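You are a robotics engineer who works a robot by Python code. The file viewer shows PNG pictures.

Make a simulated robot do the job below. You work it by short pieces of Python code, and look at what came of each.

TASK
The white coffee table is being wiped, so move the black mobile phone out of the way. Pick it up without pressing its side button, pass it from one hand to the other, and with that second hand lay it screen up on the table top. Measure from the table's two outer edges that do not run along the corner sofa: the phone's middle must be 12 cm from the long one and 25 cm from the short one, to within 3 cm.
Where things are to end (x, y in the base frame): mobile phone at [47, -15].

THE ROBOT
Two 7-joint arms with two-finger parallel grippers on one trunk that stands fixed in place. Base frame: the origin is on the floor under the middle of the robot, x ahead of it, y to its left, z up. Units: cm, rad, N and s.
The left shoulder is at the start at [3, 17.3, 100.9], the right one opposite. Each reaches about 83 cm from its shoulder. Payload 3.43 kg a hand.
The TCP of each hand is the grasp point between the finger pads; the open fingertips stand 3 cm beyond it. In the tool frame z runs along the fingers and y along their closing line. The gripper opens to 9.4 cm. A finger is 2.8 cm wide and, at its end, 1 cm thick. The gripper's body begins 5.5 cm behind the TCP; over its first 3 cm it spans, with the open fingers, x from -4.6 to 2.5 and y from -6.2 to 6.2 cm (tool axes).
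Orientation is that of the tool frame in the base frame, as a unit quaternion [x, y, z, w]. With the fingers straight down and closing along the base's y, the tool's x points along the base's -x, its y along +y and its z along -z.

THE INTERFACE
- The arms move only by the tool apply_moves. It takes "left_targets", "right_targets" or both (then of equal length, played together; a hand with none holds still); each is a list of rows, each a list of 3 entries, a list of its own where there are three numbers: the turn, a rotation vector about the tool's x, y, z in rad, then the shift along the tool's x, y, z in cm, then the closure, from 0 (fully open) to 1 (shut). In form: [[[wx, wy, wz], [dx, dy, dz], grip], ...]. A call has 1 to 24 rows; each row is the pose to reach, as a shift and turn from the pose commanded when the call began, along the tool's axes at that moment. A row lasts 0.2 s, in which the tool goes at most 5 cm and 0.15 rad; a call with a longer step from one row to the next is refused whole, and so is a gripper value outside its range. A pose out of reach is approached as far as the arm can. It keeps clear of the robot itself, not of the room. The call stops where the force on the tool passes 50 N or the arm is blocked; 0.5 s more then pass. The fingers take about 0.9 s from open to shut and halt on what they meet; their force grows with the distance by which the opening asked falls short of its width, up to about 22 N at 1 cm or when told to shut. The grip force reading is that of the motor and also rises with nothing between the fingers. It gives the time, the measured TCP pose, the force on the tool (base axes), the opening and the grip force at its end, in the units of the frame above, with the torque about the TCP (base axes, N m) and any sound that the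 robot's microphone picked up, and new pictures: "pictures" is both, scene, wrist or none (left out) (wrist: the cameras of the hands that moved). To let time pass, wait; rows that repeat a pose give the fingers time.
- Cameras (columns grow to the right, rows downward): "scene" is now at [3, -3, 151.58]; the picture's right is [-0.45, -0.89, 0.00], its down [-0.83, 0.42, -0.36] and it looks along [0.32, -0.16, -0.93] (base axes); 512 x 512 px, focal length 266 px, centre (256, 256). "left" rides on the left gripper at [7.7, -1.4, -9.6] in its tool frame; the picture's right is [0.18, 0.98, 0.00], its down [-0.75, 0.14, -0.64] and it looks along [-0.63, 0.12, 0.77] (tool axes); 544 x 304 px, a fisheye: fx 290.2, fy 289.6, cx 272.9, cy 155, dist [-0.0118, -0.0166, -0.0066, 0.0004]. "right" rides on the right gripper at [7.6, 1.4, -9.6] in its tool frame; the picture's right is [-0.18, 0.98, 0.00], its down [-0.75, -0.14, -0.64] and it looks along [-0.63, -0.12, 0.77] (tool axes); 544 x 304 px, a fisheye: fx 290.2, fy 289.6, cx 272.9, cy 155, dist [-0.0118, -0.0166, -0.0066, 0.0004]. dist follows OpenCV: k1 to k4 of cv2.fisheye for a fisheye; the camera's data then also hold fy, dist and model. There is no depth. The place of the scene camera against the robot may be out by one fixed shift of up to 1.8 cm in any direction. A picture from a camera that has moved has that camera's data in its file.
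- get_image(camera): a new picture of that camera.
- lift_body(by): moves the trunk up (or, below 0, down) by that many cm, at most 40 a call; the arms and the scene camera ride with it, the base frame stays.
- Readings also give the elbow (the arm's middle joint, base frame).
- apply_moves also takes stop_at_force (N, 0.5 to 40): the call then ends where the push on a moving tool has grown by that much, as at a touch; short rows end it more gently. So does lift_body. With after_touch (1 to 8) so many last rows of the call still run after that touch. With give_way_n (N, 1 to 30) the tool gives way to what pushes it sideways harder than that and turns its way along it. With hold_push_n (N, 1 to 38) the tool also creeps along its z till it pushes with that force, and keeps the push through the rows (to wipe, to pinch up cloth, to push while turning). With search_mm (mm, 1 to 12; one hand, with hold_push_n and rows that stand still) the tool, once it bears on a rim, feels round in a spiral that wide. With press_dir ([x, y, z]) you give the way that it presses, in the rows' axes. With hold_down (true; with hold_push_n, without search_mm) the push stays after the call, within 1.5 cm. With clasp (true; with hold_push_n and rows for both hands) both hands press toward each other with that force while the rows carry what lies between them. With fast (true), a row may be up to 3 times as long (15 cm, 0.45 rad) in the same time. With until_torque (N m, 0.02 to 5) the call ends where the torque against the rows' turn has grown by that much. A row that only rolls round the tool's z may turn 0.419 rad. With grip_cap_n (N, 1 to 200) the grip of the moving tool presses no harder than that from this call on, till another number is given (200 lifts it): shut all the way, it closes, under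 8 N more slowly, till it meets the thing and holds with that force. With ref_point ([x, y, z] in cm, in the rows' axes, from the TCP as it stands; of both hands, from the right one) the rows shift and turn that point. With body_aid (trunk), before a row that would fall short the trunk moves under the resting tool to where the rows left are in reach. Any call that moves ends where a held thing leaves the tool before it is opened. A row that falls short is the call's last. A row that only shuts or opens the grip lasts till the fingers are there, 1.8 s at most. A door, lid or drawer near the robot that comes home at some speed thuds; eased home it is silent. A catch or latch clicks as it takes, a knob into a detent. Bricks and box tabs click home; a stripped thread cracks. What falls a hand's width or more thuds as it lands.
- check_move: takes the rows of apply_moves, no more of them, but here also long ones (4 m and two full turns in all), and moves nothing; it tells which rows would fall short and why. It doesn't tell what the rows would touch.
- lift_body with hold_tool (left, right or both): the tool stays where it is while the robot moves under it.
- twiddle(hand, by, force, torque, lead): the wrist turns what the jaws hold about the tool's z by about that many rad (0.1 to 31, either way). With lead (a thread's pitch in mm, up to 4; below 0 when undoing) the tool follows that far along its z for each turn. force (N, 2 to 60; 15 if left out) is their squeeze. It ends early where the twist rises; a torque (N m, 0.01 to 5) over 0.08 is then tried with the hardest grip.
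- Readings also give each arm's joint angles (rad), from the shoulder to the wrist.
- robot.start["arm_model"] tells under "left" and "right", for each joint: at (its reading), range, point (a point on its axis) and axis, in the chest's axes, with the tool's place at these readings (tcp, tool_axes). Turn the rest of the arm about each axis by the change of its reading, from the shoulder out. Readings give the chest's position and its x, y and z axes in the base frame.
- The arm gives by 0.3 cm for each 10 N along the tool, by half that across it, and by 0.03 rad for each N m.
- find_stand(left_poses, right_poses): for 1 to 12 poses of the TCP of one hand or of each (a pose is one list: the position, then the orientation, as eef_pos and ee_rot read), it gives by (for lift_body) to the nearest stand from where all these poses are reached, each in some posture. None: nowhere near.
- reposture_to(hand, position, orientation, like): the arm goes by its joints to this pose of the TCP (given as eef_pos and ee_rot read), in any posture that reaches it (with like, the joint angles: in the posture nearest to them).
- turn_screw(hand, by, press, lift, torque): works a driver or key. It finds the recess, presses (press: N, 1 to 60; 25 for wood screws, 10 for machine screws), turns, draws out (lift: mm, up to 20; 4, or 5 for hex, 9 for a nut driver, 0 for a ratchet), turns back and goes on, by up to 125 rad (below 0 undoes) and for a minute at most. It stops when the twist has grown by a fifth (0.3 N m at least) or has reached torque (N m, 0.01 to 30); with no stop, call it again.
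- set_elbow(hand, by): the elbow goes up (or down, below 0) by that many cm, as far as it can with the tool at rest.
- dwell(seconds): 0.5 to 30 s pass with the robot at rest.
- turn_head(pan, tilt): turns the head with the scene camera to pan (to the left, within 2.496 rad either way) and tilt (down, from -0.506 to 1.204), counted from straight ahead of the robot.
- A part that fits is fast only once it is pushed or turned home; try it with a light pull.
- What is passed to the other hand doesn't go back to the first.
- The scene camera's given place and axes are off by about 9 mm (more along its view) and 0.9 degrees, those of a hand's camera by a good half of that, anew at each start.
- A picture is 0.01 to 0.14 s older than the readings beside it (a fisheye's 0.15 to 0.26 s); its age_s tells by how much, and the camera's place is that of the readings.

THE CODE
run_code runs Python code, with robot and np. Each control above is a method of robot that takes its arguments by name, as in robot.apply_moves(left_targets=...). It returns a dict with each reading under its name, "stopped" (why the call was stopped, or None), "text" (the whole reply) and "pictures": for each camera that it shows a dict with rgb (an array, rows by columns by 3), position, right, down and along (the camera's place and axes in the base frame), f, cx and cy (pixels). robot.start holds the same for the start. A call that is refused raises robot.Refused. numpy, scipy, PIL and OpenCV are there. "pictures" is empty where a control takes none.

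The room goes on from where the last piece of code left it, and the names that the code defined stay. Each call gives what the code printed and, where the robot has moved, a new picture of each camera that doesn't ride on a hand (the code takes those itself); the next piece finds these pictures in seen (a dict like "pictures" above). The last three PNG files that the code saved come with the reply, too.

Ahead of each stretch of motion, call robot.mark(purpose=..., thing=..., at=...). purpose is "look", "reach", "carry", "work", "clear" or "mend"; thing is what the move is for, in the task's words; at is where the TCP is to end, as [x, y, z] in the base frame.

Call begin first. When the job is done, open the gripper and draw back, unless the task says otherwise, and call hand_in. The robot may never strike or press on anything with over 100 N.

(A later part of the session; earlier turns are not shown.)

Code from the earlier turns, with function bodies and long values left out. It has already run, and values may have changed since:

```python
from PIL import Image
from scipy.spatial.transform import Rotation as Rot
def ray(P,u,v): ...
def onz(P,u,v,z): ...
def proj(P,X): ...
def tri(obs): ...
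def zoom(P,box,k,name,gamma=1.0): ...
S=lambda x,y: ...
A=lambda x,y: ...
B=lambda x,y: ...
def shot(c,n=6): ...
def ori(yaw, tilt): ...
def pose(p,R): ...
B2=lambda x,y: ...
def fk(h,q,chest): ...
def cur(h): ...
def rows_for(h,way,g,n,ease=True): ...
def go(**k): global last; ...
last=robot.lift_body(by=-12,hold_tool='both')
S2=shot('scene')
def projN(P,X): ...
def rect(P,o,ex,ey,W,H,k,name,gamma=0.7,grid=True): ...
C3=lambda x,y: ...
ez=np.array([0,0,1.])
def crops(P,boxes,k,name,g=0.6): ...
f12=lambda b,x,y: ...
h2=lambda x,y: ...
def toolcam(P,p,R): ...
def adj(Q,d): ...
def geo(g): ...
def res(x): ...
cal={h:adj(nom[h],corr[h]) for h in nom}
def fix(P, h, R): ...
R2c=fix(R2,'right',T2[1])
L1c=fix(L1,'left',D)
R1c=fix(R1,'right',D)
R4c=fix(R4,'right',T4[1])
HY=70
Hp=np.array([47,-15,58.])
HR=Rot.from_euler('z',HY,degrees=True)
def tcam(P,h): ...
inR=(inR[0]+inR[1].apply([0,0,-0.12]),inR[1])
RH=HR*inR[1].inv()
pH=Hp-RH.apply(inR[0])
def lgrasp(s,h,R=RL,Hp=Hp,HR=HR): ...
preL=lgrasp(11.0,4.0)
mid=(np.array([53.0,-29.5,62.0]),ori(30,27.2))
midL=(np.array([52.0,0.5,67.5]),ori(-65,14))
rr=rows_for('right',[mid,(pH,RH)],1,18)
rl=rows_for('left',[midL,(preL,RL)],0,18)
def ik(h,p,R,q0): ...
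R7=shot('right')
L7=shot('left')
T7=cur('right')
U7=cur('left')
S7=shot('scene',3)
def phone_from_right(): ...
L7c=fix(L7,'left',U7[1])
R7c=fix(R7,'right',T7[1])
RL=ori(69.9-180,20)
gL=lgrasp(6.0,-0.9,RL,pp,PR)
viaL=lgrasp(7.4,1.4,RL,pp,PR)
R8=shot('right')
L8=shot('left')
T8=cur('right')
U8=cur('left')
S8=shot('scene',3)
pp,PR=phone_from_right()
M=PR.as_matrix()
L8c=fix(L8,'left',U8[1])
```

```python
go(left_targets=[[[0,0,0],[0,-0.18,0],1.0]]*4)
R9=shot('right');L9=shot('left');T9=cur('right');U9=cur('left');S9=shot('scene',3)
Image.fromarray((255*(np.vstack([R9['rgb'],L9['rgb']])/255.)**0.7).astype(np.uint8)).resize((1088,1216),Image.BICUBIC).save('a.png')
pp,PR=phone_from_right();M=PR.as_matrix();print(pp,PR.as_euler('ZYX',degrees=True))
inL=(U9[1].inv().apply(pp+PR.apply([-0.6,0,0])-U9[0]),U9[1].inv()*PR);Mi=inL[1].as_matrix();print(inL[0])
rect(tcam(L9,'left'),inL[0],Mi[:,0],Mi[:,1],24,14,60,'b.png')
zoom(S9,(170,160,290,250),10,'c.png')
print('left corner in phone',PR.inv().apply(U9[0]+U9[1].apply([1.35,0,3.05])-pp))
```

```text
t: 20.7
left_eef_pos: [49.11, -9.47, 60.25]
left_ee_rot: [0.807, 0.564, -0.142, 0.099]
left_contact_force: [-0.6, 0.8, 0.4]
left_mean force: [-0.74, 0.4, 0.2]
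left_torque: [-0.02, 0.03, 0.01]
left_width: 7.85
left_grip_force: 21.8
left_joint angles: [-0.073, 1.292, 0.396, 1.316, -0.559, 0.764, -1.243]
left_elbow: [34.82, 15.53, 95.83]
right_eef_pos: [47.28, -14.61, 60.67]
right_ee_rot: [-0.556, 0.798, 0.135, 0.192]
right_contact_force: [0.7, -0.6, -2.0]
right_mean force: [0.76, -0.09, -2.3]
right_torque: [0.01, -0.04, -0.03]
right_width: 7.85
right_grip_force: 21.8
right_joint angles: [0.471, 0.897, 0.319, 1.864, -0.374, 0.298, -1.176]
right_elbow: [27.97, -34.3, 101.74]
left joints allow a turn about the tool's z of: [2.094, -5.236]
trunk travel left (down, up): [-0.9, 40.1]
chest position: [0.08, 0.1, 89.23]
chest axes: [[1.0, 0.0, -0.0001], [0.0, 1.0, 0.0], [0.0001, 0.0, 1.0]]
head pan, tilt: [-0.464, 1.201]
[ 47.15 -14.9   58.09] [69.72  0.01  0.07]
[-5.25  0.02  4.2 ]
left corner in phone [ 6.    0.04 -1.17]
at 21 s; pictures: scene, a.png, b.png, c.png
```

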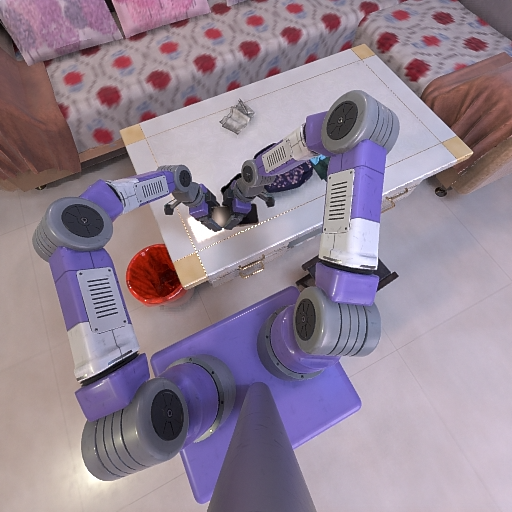

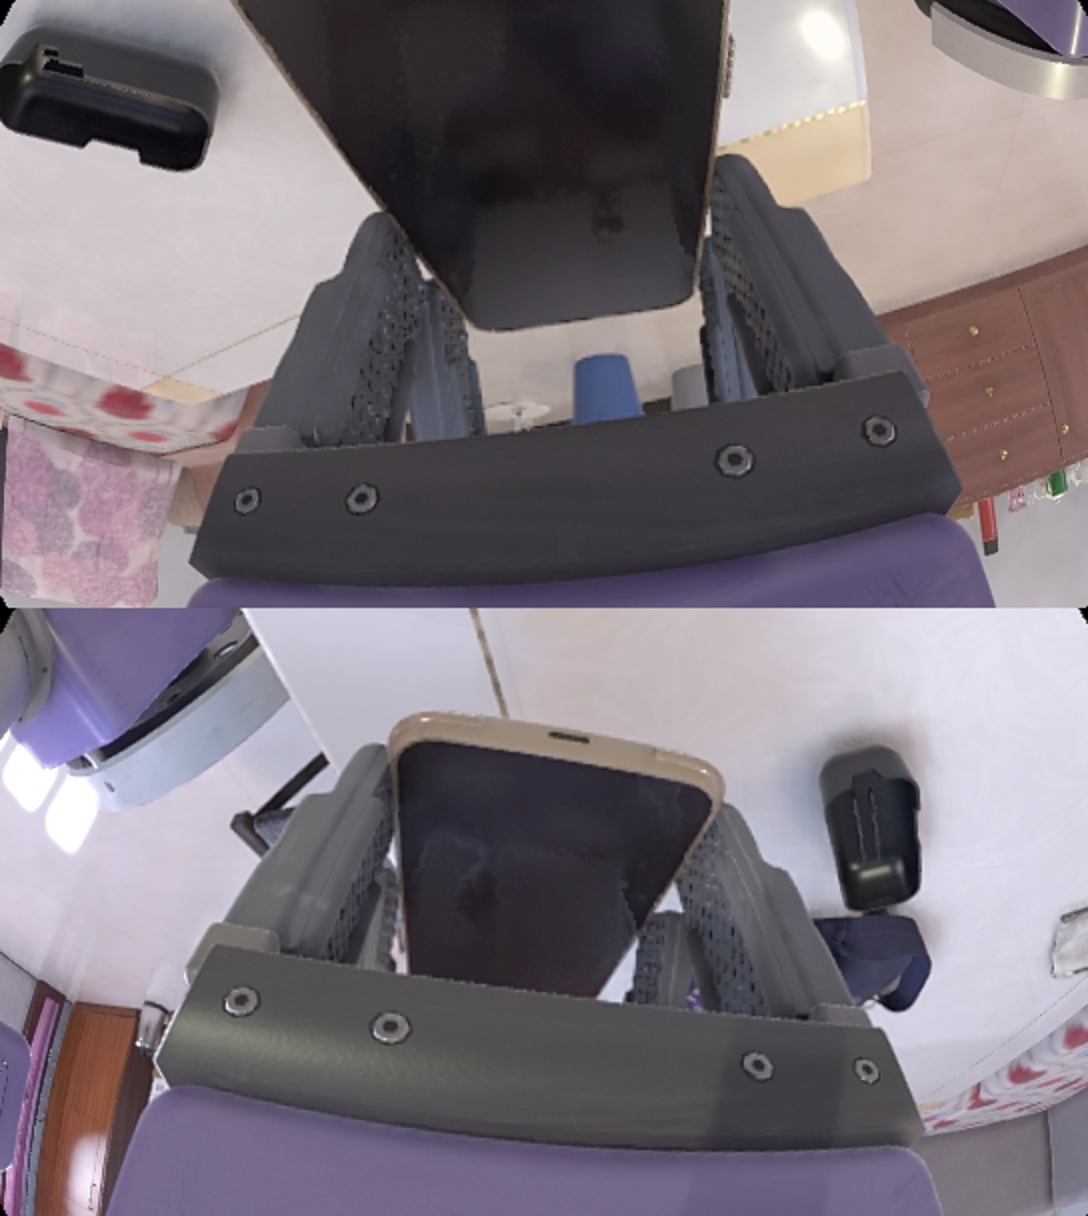

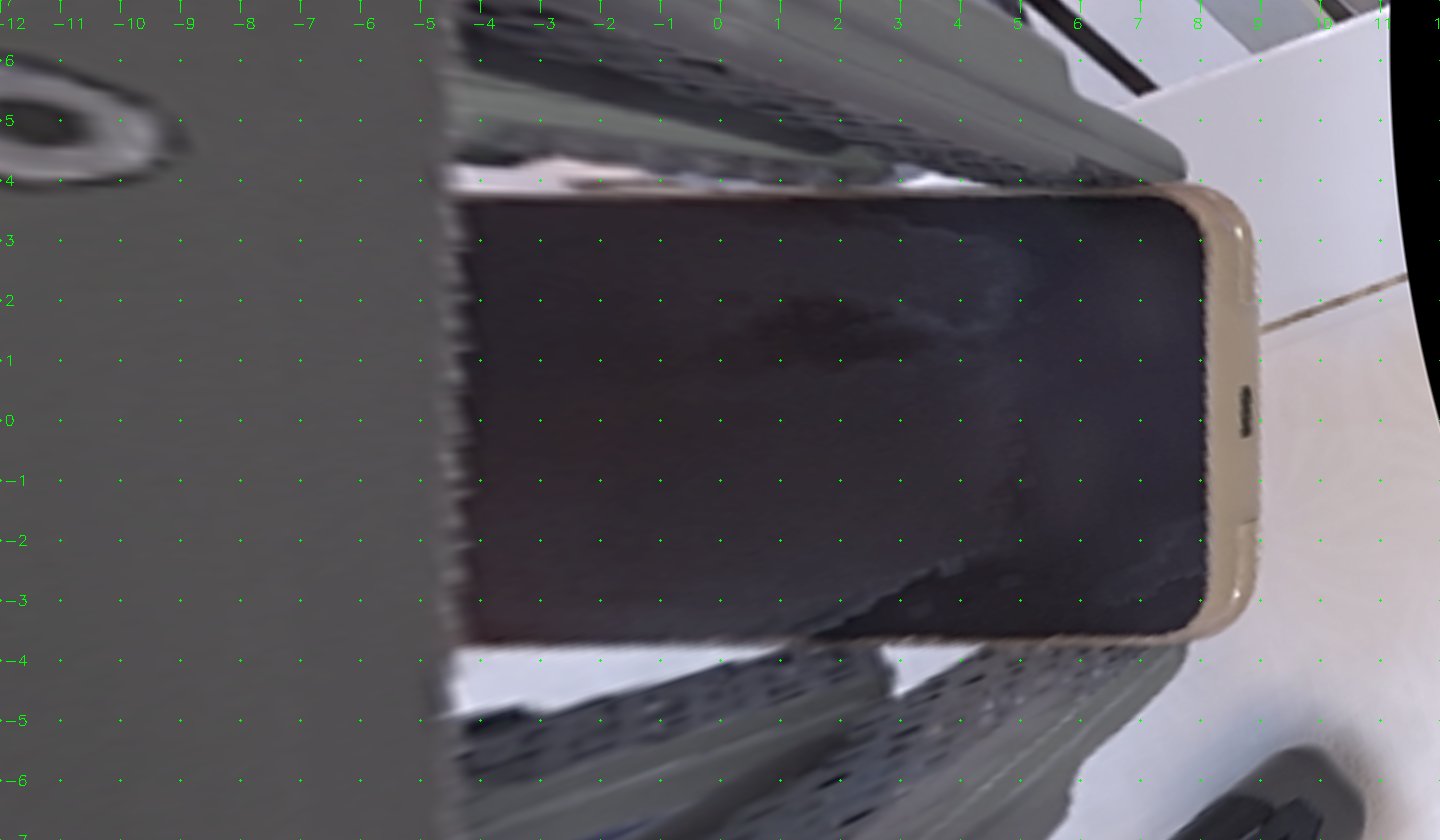

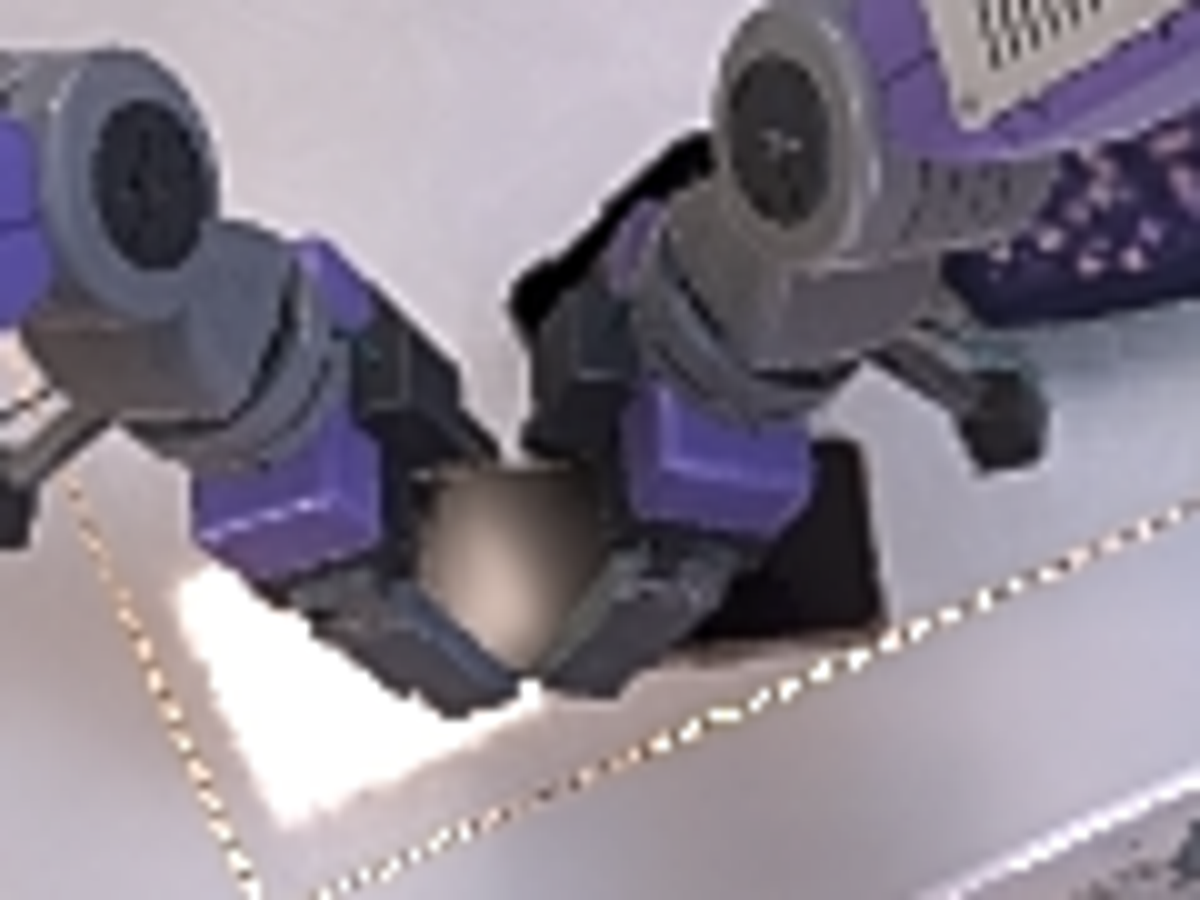

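```python
backR=np.array([41,-32,68.])
robot.mark(purpose='clear',thing='black mobile phone',at=backR.tolist())
go(right_targets=[[[0,0,0],[0,0,0],0.0]])
R10=shot('right',2);L10=shot('left',2)
Image.fromarray((255*(np.vstack([R10['rgb'],L10['rgb']])/255.)**0.7).astype(np.uint8)).resize((1088,1216),Image.BICUBIC).save('a.png')
rect(tcam(L10,'left'),inL[0],Mi[:,0],Mi[:,1],24,14,60,'b.png')
```

```text
t: 21.5
left_eef_pos: [49.12, -9.53, 60.2]
left_ee_rot: [0.807, 0.565, -0.139, 0.099]
left_contact_force: [-0.4, -0.7, -0.4]
left_mean force: [-0.19, 0.18, -0.04]
left_torque: [0.12, -0.04, 0.0]
left_width: 7.85
left_grip_force: 21.9
left_joint angles: [-0.077, 1.293, 0.393, 1.316, -0.56, 0.763, -1.239]
left_elbow: [34.77, 15.5, 95.72]
right_eef_pos: [47.29, -14.6, 60.68]
right_ee_rot: [-0.556, 0.798, 0.135, 0.192]
right_contact_force: [0.4, -0.1, -0.8]
right_mean force: [0.54, -0.51, -0.38]
right_torque: [0.0, -0.02, -0.02]
right_width: 9.35
right_grip_force: 0.1
right_joint angles: [0.471, 0.897, 0.319, 1.864, -0.374, 0.298, -1.176]
right_elbow: [27.97, -34.3, 101.74]
right joints allow a turn about the tool's z of: [5.411, -2.443]
trunk travel left (down, up): [-0.9, 40.1]
chest position: [0.08, 0.1, 89.23]
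chest axes: [[1.0, 0.0, -0.0001], [0.0, 1.0, 0.0], [0.0001, 0.0, 1.0]]
head pan, tilt: [-0.464, 1.201]
at 22 s; pictures: scene, a.png, b.png
```

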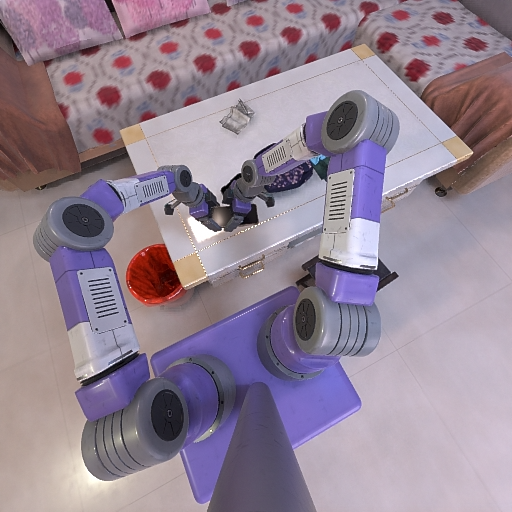

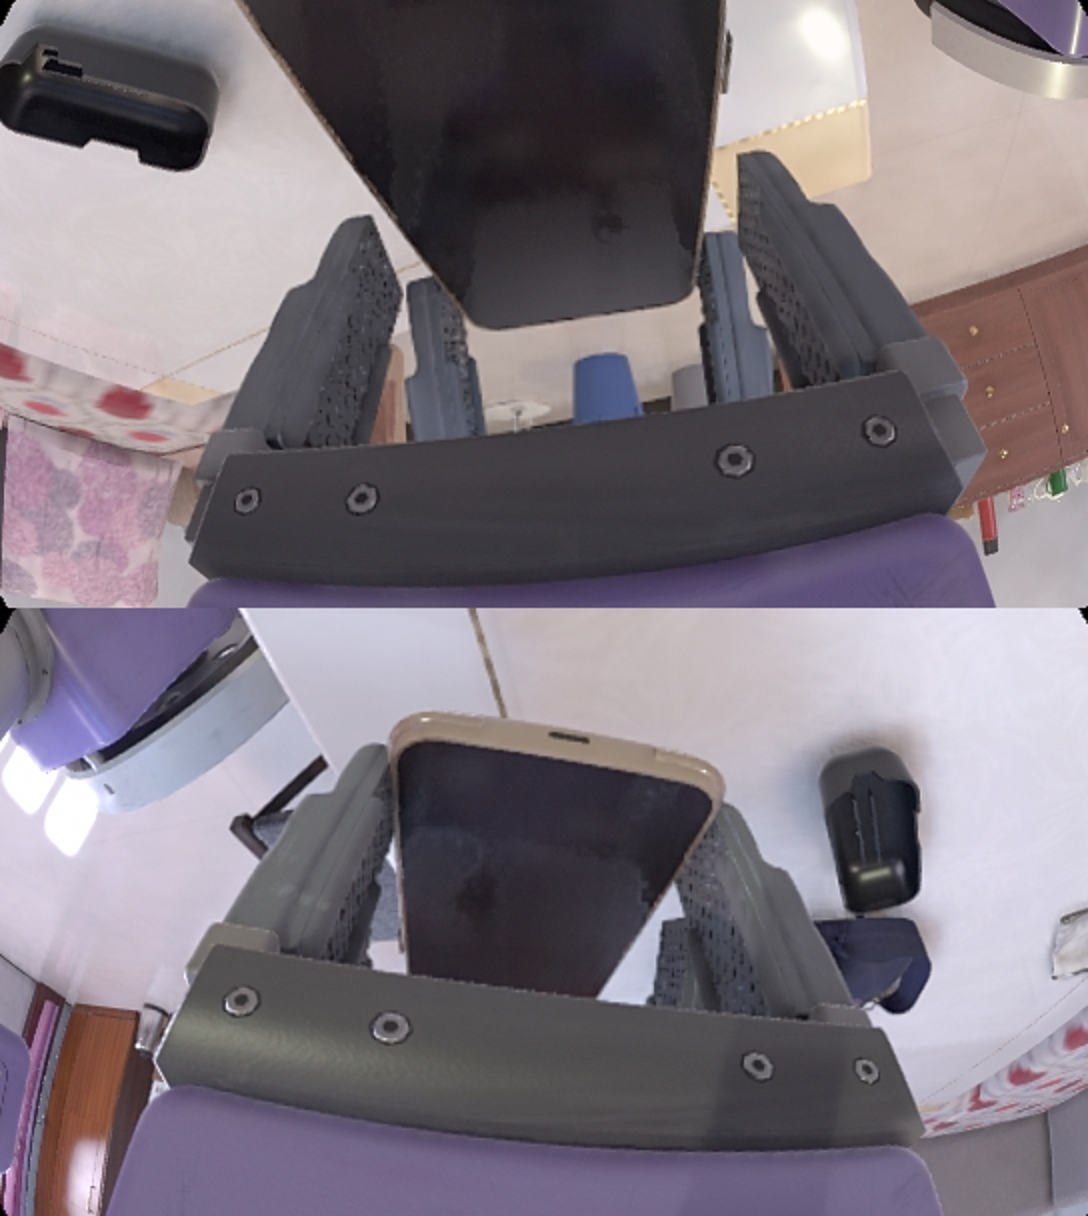

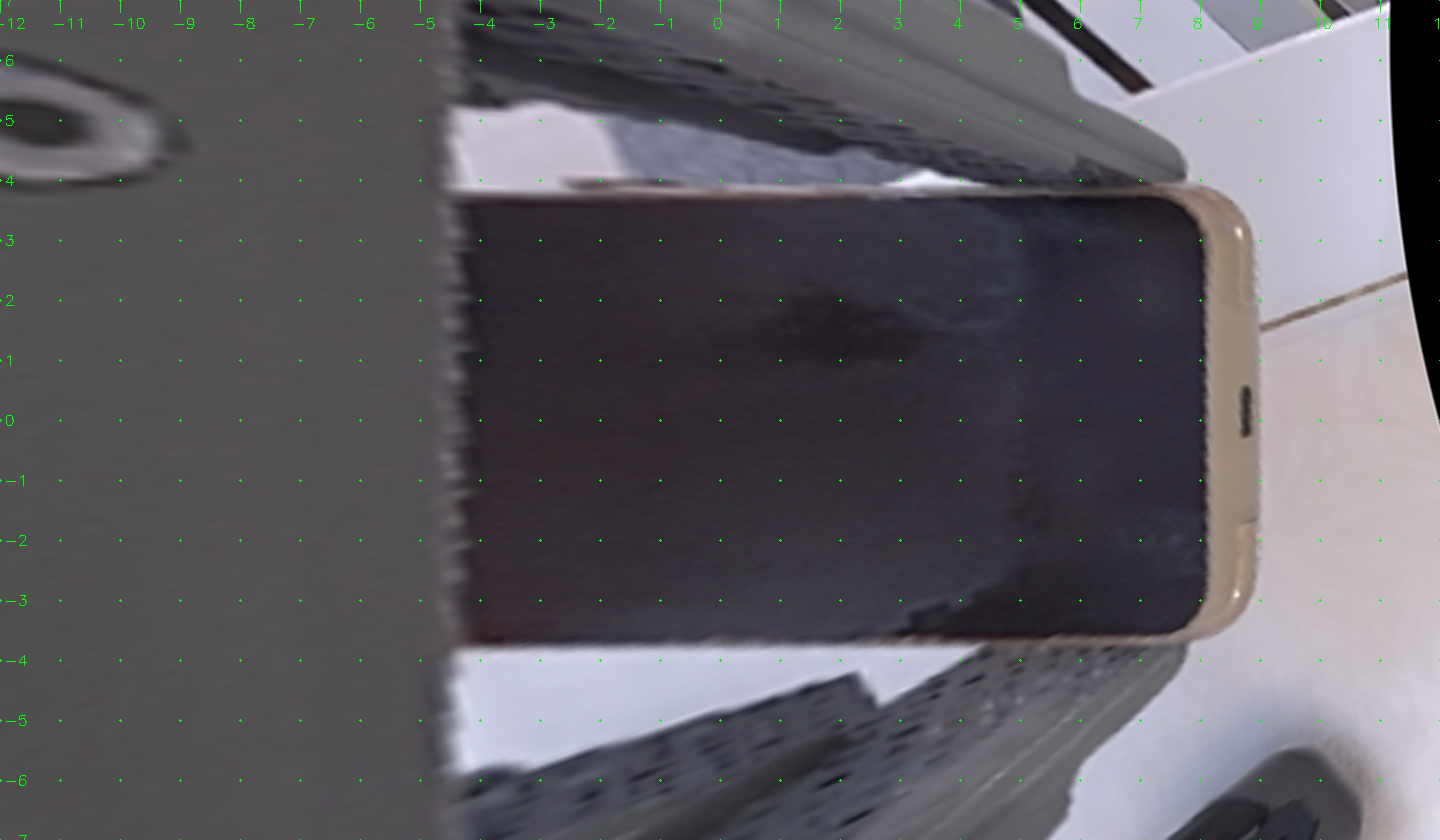

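```python
p,R=cur('right')
backR=p+PR.apply([-15,0,8.0])
robot.mark(purpose='clear',thing='black mobile phone',at=backR.round(1).tolist())
go(right_targets=rows_for('right',[(p+R.apply([0,0,-4]),R),(backR,ori(65,24))],0,8))
R11=shot('right');T11=cur('right');R11c=fix(R11,'right',T11[1]);L11=shot('left',2);U11=cur('left')
Image.fromarray((255*(np.vstack([R11['rgb'],L11['rgb']])/255.)**0.7).astype(np.uint8)).resize((1088,1216),Image.BICUBIC).save('a.png')
ims=[]
for Q in (R7c,L7c,R1c,L1c):
    rect(Q,(47,-5,46.8),(0,-1,0),(1,0,0),40,32,19,'t.png',1.0);ims.append(np.array(Image.open('t.png')))
import os;os.remove('t.png')
Image.fromarray(np.vstack([np.hstack(ims[:2]),np.hstack(ims[2:])])).save('b.png')
print('R7 corner',onz(R7c,*h2(871,181),46.8),'edge',onz(R7c,*h2(866,101),46.8),onz(R7c,*h2(800,200),46.8))
print('L7 edge',onz(L7c,*h2(287,2),46.8),'line',onz(L7c,*h2(476,4),46.8),onz(L7c,*h2(507,115),46.8))
print('L1 edge',onz(L1c,*h2(722,1),46.8))
```

```text
t: 23.5
left_eef_pos: [49.11, -9.54, 60.22]
left_ee_rot: [0.807, 0.565, -0.139, 0.099]
left_contact_force: [0.4, -0.2, -0.7]
left_torque: [0.1, -0.05, 0.01]
left_width: 7.85
left_grip_force: 22.2
left_joint angles: [-0.077, 1.293, 0.393, 1.316, -0.56, 0.763, -1.239]
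left_elbow: [34.45, 15.45, 96.02]
right_eef_pos: [41.9, -28.63, 68.6]
right_ee_rot: [-0.527, 0.824, 0.113, 0.177]
right_contact_force: [-0.8, 0.4, -0.1]
right_torque: [0.0, 0.0, -0.01]
right_width: 9.35
right_grip_force: 0.0
right_joint angles: [0.862, 0.569, 0.48, 1.97, -0.283, 0.531, -1.401]
right_elbow: [17.33, -39.26, 108.37]
right joints allow a turn about the tool's z of: [5.585, -2.269]
trunk travel left (down, up): [-0.9, 40.1]
chest position: [0.08, 0.1, 89.23]
chest axes: [[1.0, 0.0, -0.0001], [0.0, 1.0, 0.0], [0.0001, 0.0, 1.0]]
head pan, tilt: [-0.464, 1.201]
R7 corner [35.56  9.77 46.8 ] edge [35.6   1.08 46.8 ] [40.73  9.38 46.8 ]
L7 edge [35.71 -5.25 46.8 ] line [45.46 -7.95 46.8 ] [ 45.39 -15.47  46.8 ]
L1 edge [47.15  9.72 46.8 ]
at 24 s; pictures: scene, a.png, b.png
```

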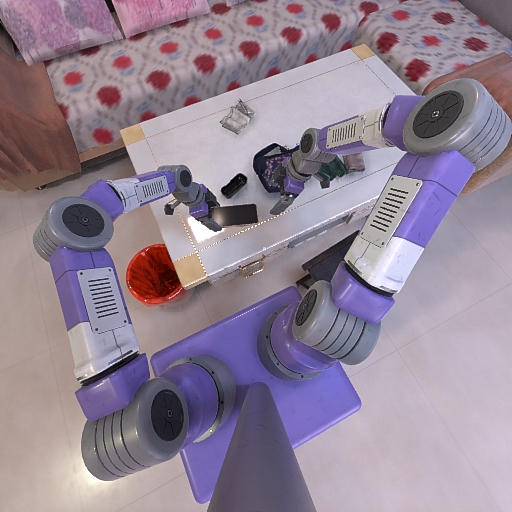

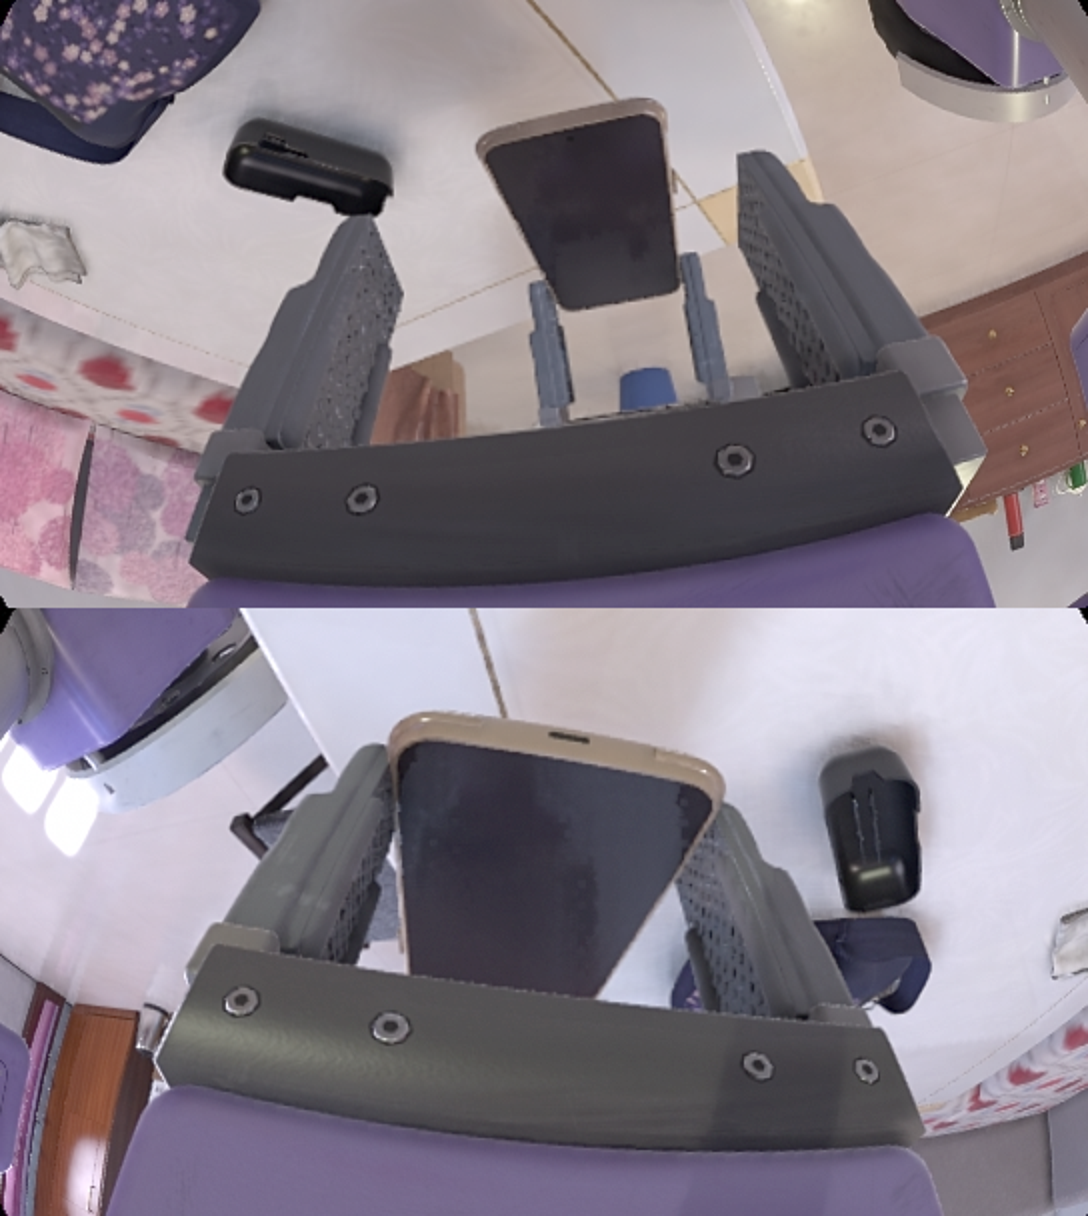

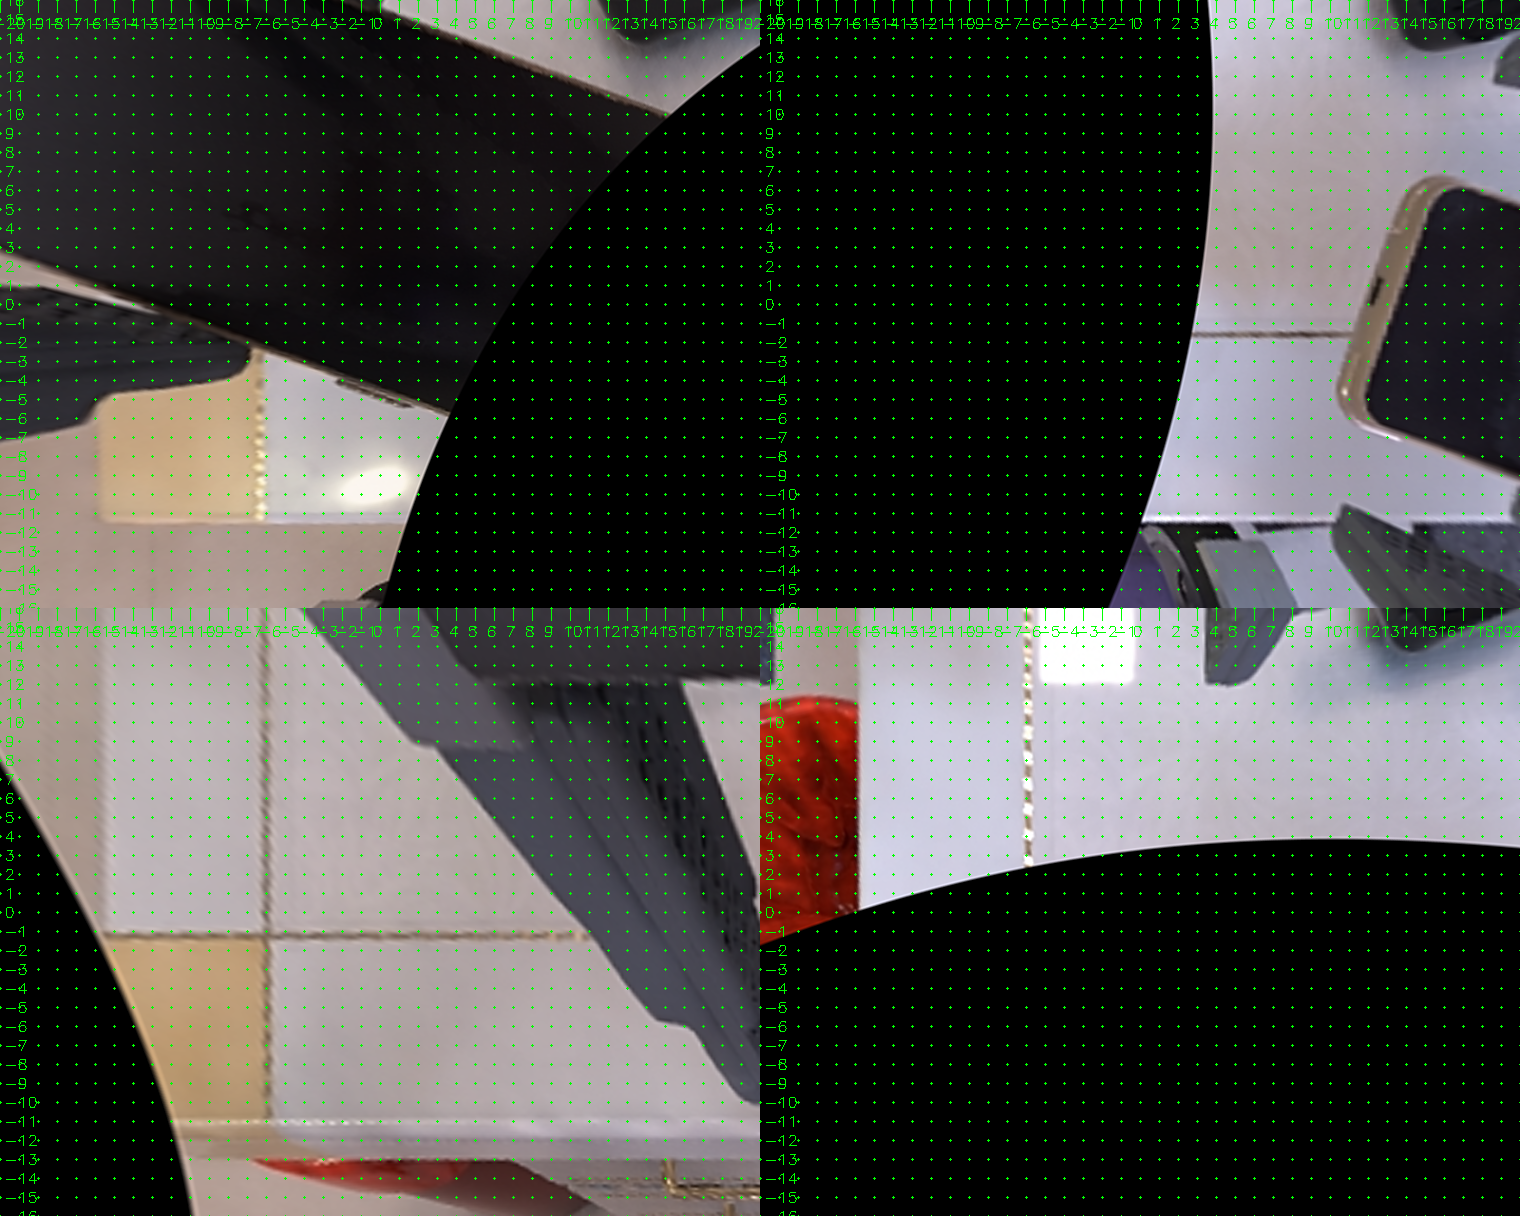

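```python
RP=Rot.from_euler('z',70,degrees=True)*inL[1].inv()
def tcpL(z): return np.array([47.35,-15.15,z])-RP.apply(inL[0])
robot.mark(purpose='carry',thing='black mobile phone',at=tcpL(47.95).round(1).tolist())
print(robot.check_move(left_targets=rows_for('left',[(tcpL(47.3),RP)],1,6))['text'])
go(left_targets=rows_for('left',[(tcpL(49.2),RP)],1,7))
if last['stopped'] is None:
    go(left_targets=rows_for('left',[(tcpL(47.3),RP)],1,11,ease=False),stop_at_force=2.0)
R12=shot('right');T12=cur('right');R12c=fix(R12,'right',T12[1]);L12=shot('left',2);U12=cur('left')
Image.fromarray((255*(np.vstack([R12['rgb'],L12['rgb']])/255.)**0.7).astype(np.uint8)).resize((1088,1216),Image.BICUBIC).save('a.png')
print('phone',U12[0]+U12[1].apply(inL[0]),(U12[1]*inL[1]).as_euler('ZYX',degrees=True),'corner',U12[0]+U12[1].apply([1.35,0,3.05]))
```

```text
every row is in reach
t: 26.0
left_eef_pos: [49.4, -9.16, 51.52]
left_ee_rot: [0.807, 0.564, -0.143, 0.1]
left_contact_force: [0.0, 0.5, 0.2]
left_torque: [0.09, -0.02, -0.03]
left_width: 7.85
left_grip_force: 22.0
left_joint angles: [-0.042, 1.503, 0.36, 1.154, -0.588, 0.707, -1.318]
left_elbow: [35.39, 14.28, 89.01]
right_eef_pos: [41.92, -28.6, 68.59]
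right_ee_rot: [-0.527, 0.824, 0.112, 0.177]
right_contact_force: [-0.1, -0.2, -0.5]
right_torque: [0.0, 0.01, 0.0]
right_width: 9.35
right_grip_force: 0.0
right_joint angles: [0.86, 0.569, 0.478, 1.97, -0.283, 0.531, -1.398]
right_elbow: [17.62, -39.32, 108.32]
left joints allow a turn about the tool's z of: [1.92, -5.236]
trunk travel left (down, up): [-0.9, 40.1]
chest position: [0.08, 0.1, 89.23]
chest axes: [[1.0, 0.0, -0.0001], [0.0, 1.0, 0.0], [0.0001, 0.0, 1.0]]
head pan, tilt: [-0.464, 1.201]
t: 28.3
left_eef_pos: [49.46, -9.28, 50.22]
left_ee_rot: [0.807, 0.565, -0.14, 0.099]
left_contact_force: [-0.2, 0.3, 0.1]
left_torque: [0.15, -0.04, -0.01]
left_width: 7.85
left_grip_force: 21.9
left_joint angles: [-0.042, 1.538, 0.356, 1.115, -0.59, 0.707, -1.33]
left_elbow: [35.27, 13.95, 87.97]
right_eef_pos: [41.91, -28.6, 68.59]
right_ee_rot: [-0.527, 0.824, 0.112, 0.177]
right_contact_force: [0.4, -0.4, -0.1]
right_torque: [0.02, 0.01, -0.01]
right_width: 9.35
right_grip_force: 0.0
right_joint angles: [0.86, 0.569, 0.478, 1.97, -0.283, 0.531, -1.398]
right_elbow: [17.62, -39.32, 108.32]
left joints allow a turn about the tool's z of: [1.92, -5.236]
trunk travel left (down, up): [-0.9, 40.1]
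chest position: [0.07, 0.1, 89.23]
chest axes: [[1.0, 0.0, 0.0], [0.0, 1.0, 0.0], [0.0, 0.0, 1.0]]
head pan, tilt: [-0.464, 1.201]
stopped in row 9 (left hand): the force on the tool changed by as much as was asked; the commanded pose now lies on the row's line, as far along as the tool got
phone [ 47.31 -15.27  48.04] [69.84 -0.18 -0.04] corner [49.55 -9.06 46.89]
at 28 s; pictures: scene, a.png
```

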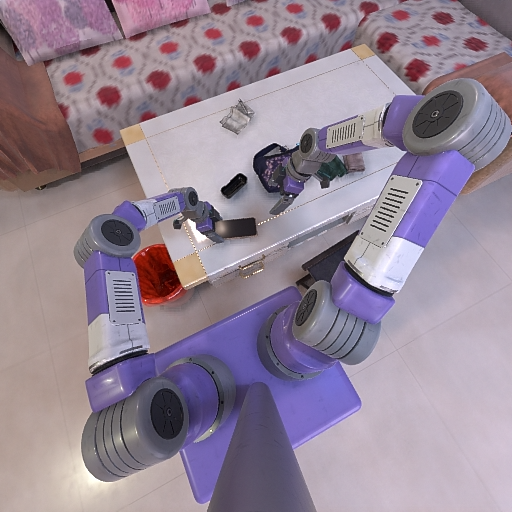

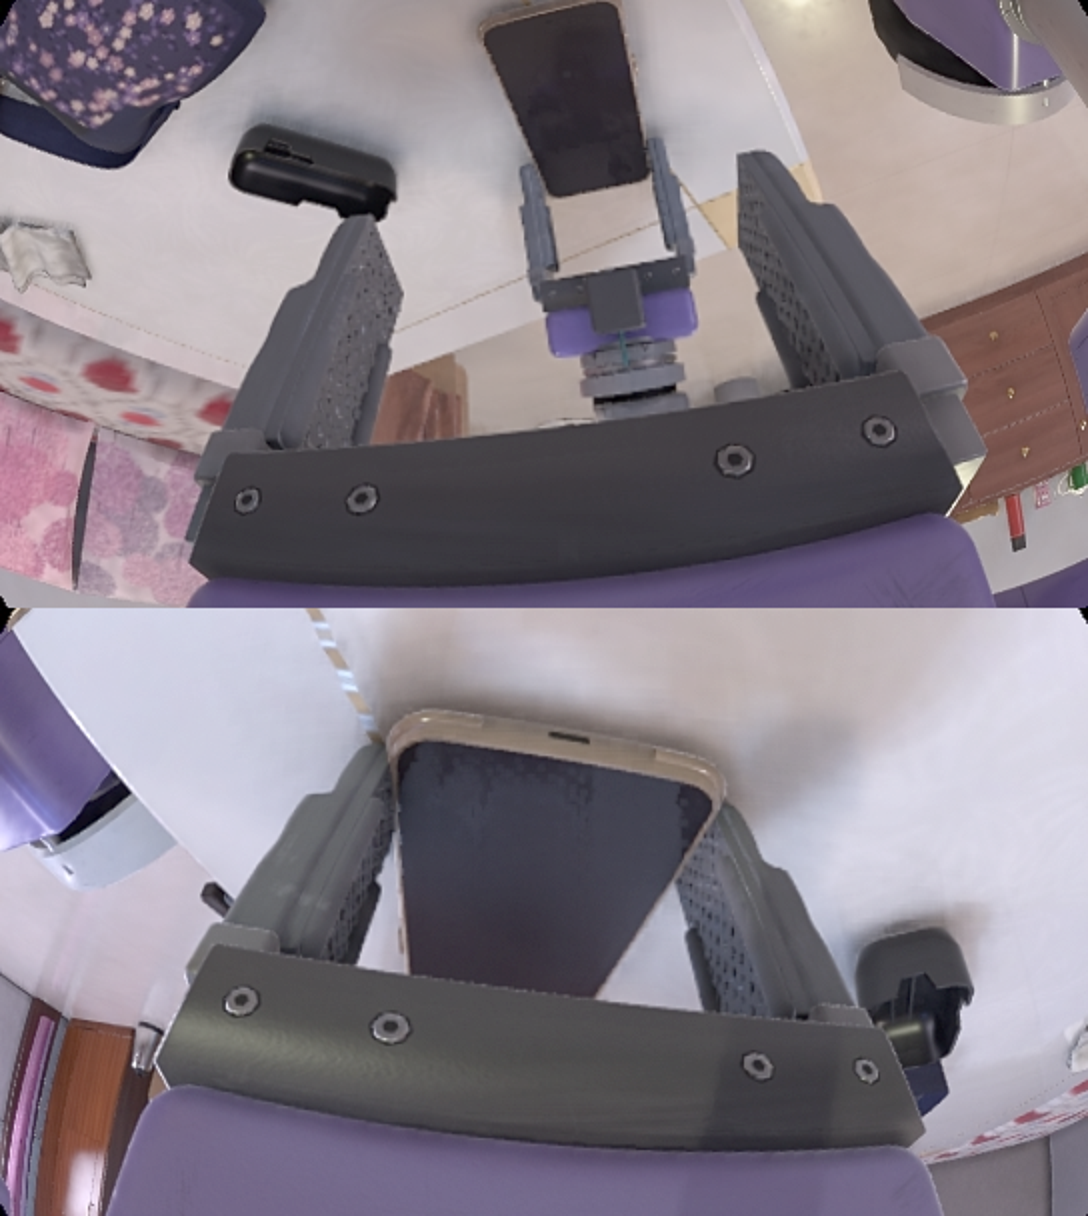

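```python
p,R=cur('left')
backL=p+PR.apply([8,0,15.0])
robot.mark(purpose='clear',thing='black mobile phone',at=backL.round(1).tolist())
go(left_targets=[[[0,0,0],[0,0,0],0.0]])
if last['left_width']>9.0:
    go(left_targets=rows_for('left',[(p+R.apply([0,0,-4]),R),(backL,R)],0,8))
R13=shot('right');T13=cur('right');R13c=fix(R13,'right',T13[1]);L13=shot('left');U13=cur('left');L13c=fix(L13,'left',U13[1]);S13=shot('scene')
Image.fromarray((255*(np.vstack([R13['rgb'],L13['rgb']])/255.)**0.8).astype(np.uint8)).resize((1088,1216),Image.BICUBIC).save('a.png')
rect(L13c,(47,-15,47.8),(0,-1,0),(1,0,0),26,26,36,'b.png',1.0)
Image.fromarray(np.vstack([S2['rgb'][70:300,110:400],S13['rgb'][70:300,110:400]])).resize((870,1380),Image.BICUBIC).save('c.png')
```

```text
t: 29.5
left_eef_pos: [49.48, -9.25, 50.22]
left_ee_rot: [0.804, 0.567, -0.144, 0.102]
left_contact_force: [-0.4, 0.3, 2.0]
left_mean force: [-0.16, 0.02, 0.56]
left_torque: [0.05, 0.06, 0.01]
left_width: 9.34
left_grip_force: 0.1
left_joint angles: [-0.037, 1.538, 0.36, 1.117, -0.586, 0.702, -1.33]
left_elbow: [35.49, 14.26, 87.93]
right_eef_pos: [41.9, -28.6, 68.61]
right_ee_rot: [-0.527, 0.824, 0.112, 0.177]
right_contact_force: [-0.3, -1.2, 0.3]
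right_mean force: [0.18, 0.06, 0.03]
right_torque: [0.02, 0.0, -0.01]
right_width: 9.35
right_grip_force: 0.1
right_joint angles: [0.86, 0.569, 0.478, 1.97, -0.283, 0.531, -1.398]
right_elbow: [17.62, -39.32, 108.32]
left joints allow a turn about the tool's z of: [1.92, -5.236]
trunk travel left (down, up): [-0.9, 40.1]
chest position: [0.05, 0.1, 89.24]
chest axes: [[1.0, 0.0, 0.0002], [0.0, 1.0, 0.0], [-0.0002, 0.0, 1.0]]
head pan, tilt: [-0.464, 1.201]
t: 31.5
left_eef_pos: [52.28, -1.77, 65.35]
left_ee_rot: [0.808, 0.564, -0.14, 0.099]
left_contact_force: [-0.7, -0.4, 0.4]
left_torque: [0.01, 0.02, 0.0]
left_width: 9.35
left_grip_force: 0.0
left_joint angles: [0.061, 1.155, 0.435, 1.319, -0.52, 0.904, -1.388]
left_elbow: [34.0, 21.08, 98.42]
right_eef_pos: [41.91, -28.6, 68.6]
right_ee_rot: [-0.527, 0.824, 0.112, 0.177]
right_contact_force: [0.1, 0.3, -0.2]
right_torque: [0.0, 0.03, 0.02]
right_width: 9.35
right_grip_force: 0.0
right_joint angles: [0.86, 0.569, 0.478, 1.97, -0.283, 0.531, -1.398]
right_elbow: [17.62, -39.32, 108.32]
left joints allow a turn about the tool's z of: [1.92, -5.236]
trunk travel left (down, up): [-0.9, 40.1]
chest position: [0.07, 0.1, 89.23]
chest axes: [[1.0, 0.0, 0.0001], [0.0, 1.0, -0.0001], [-0.0001, 0.0001, 1.0]]
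head pan, tilt: [-0.464, 1.201]
at 32 s; pictures: scene, a.png, b.png, c.png
```

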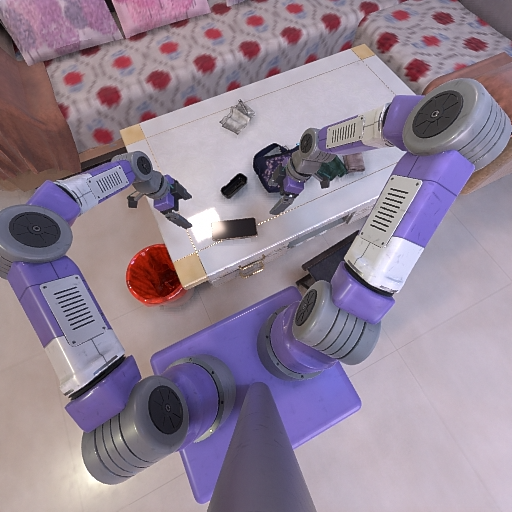

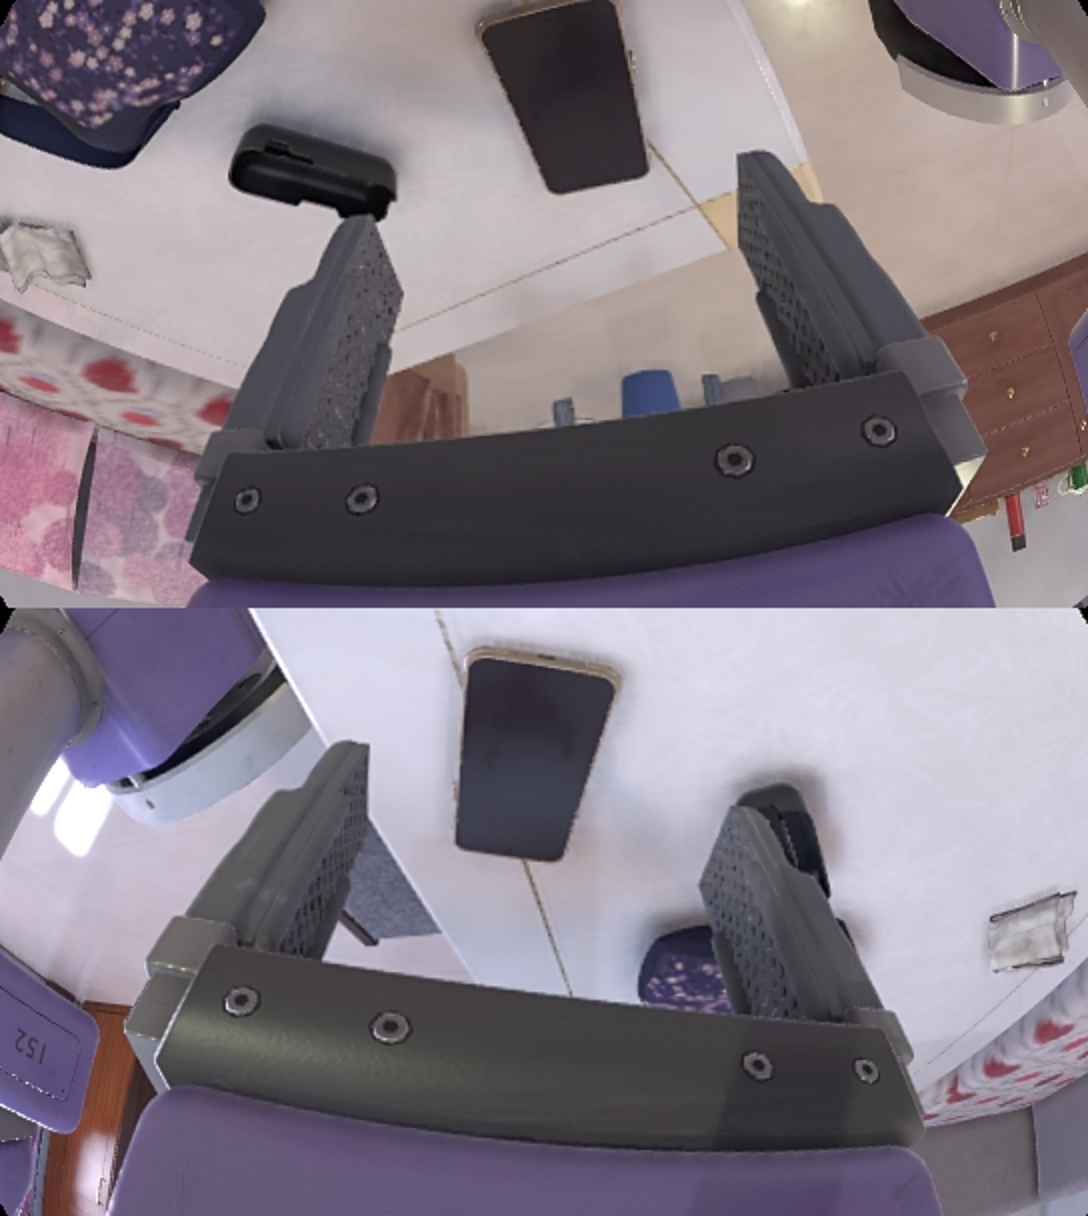

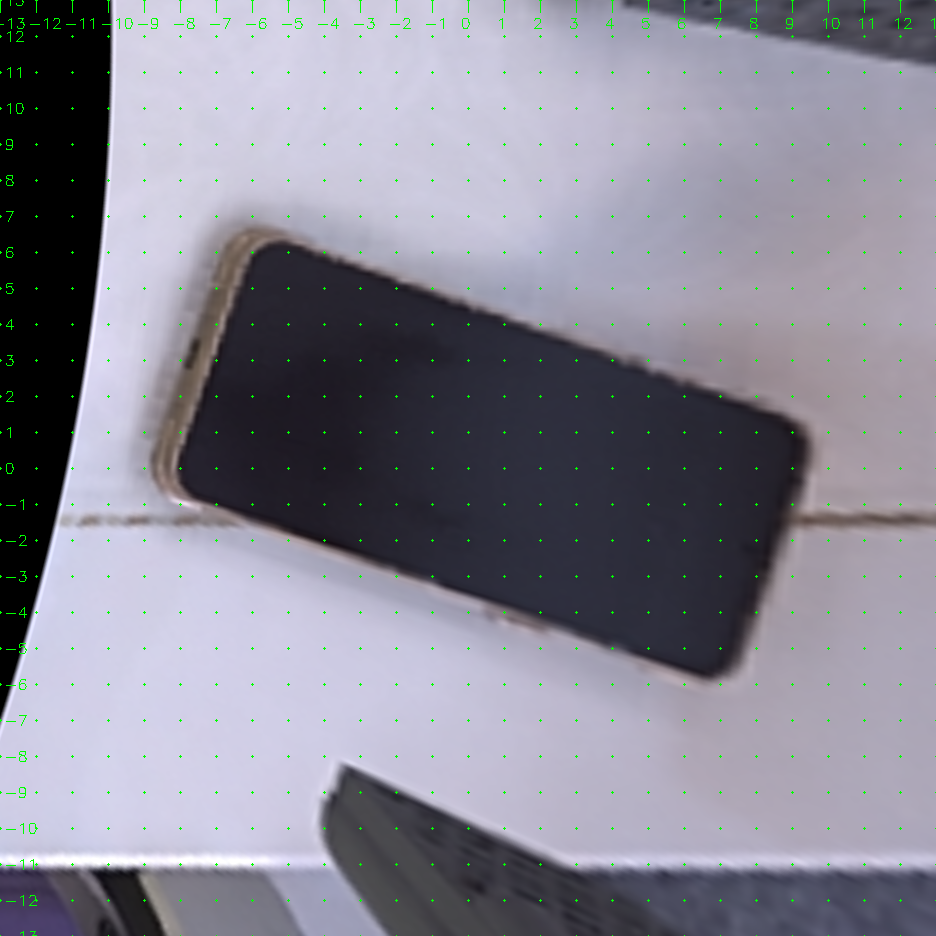

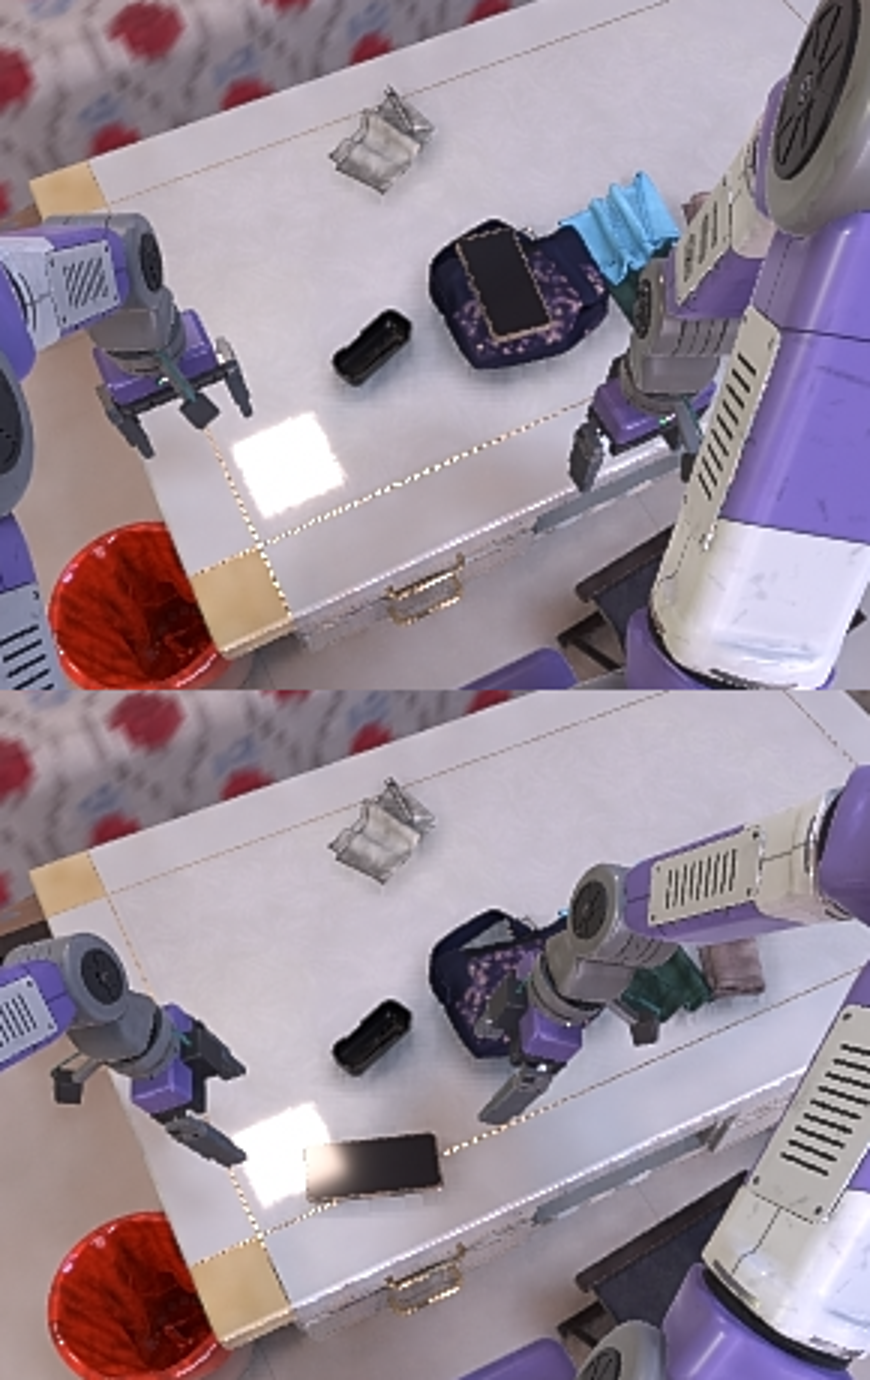

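Request:
hand_in()

```text
Handed in.
```

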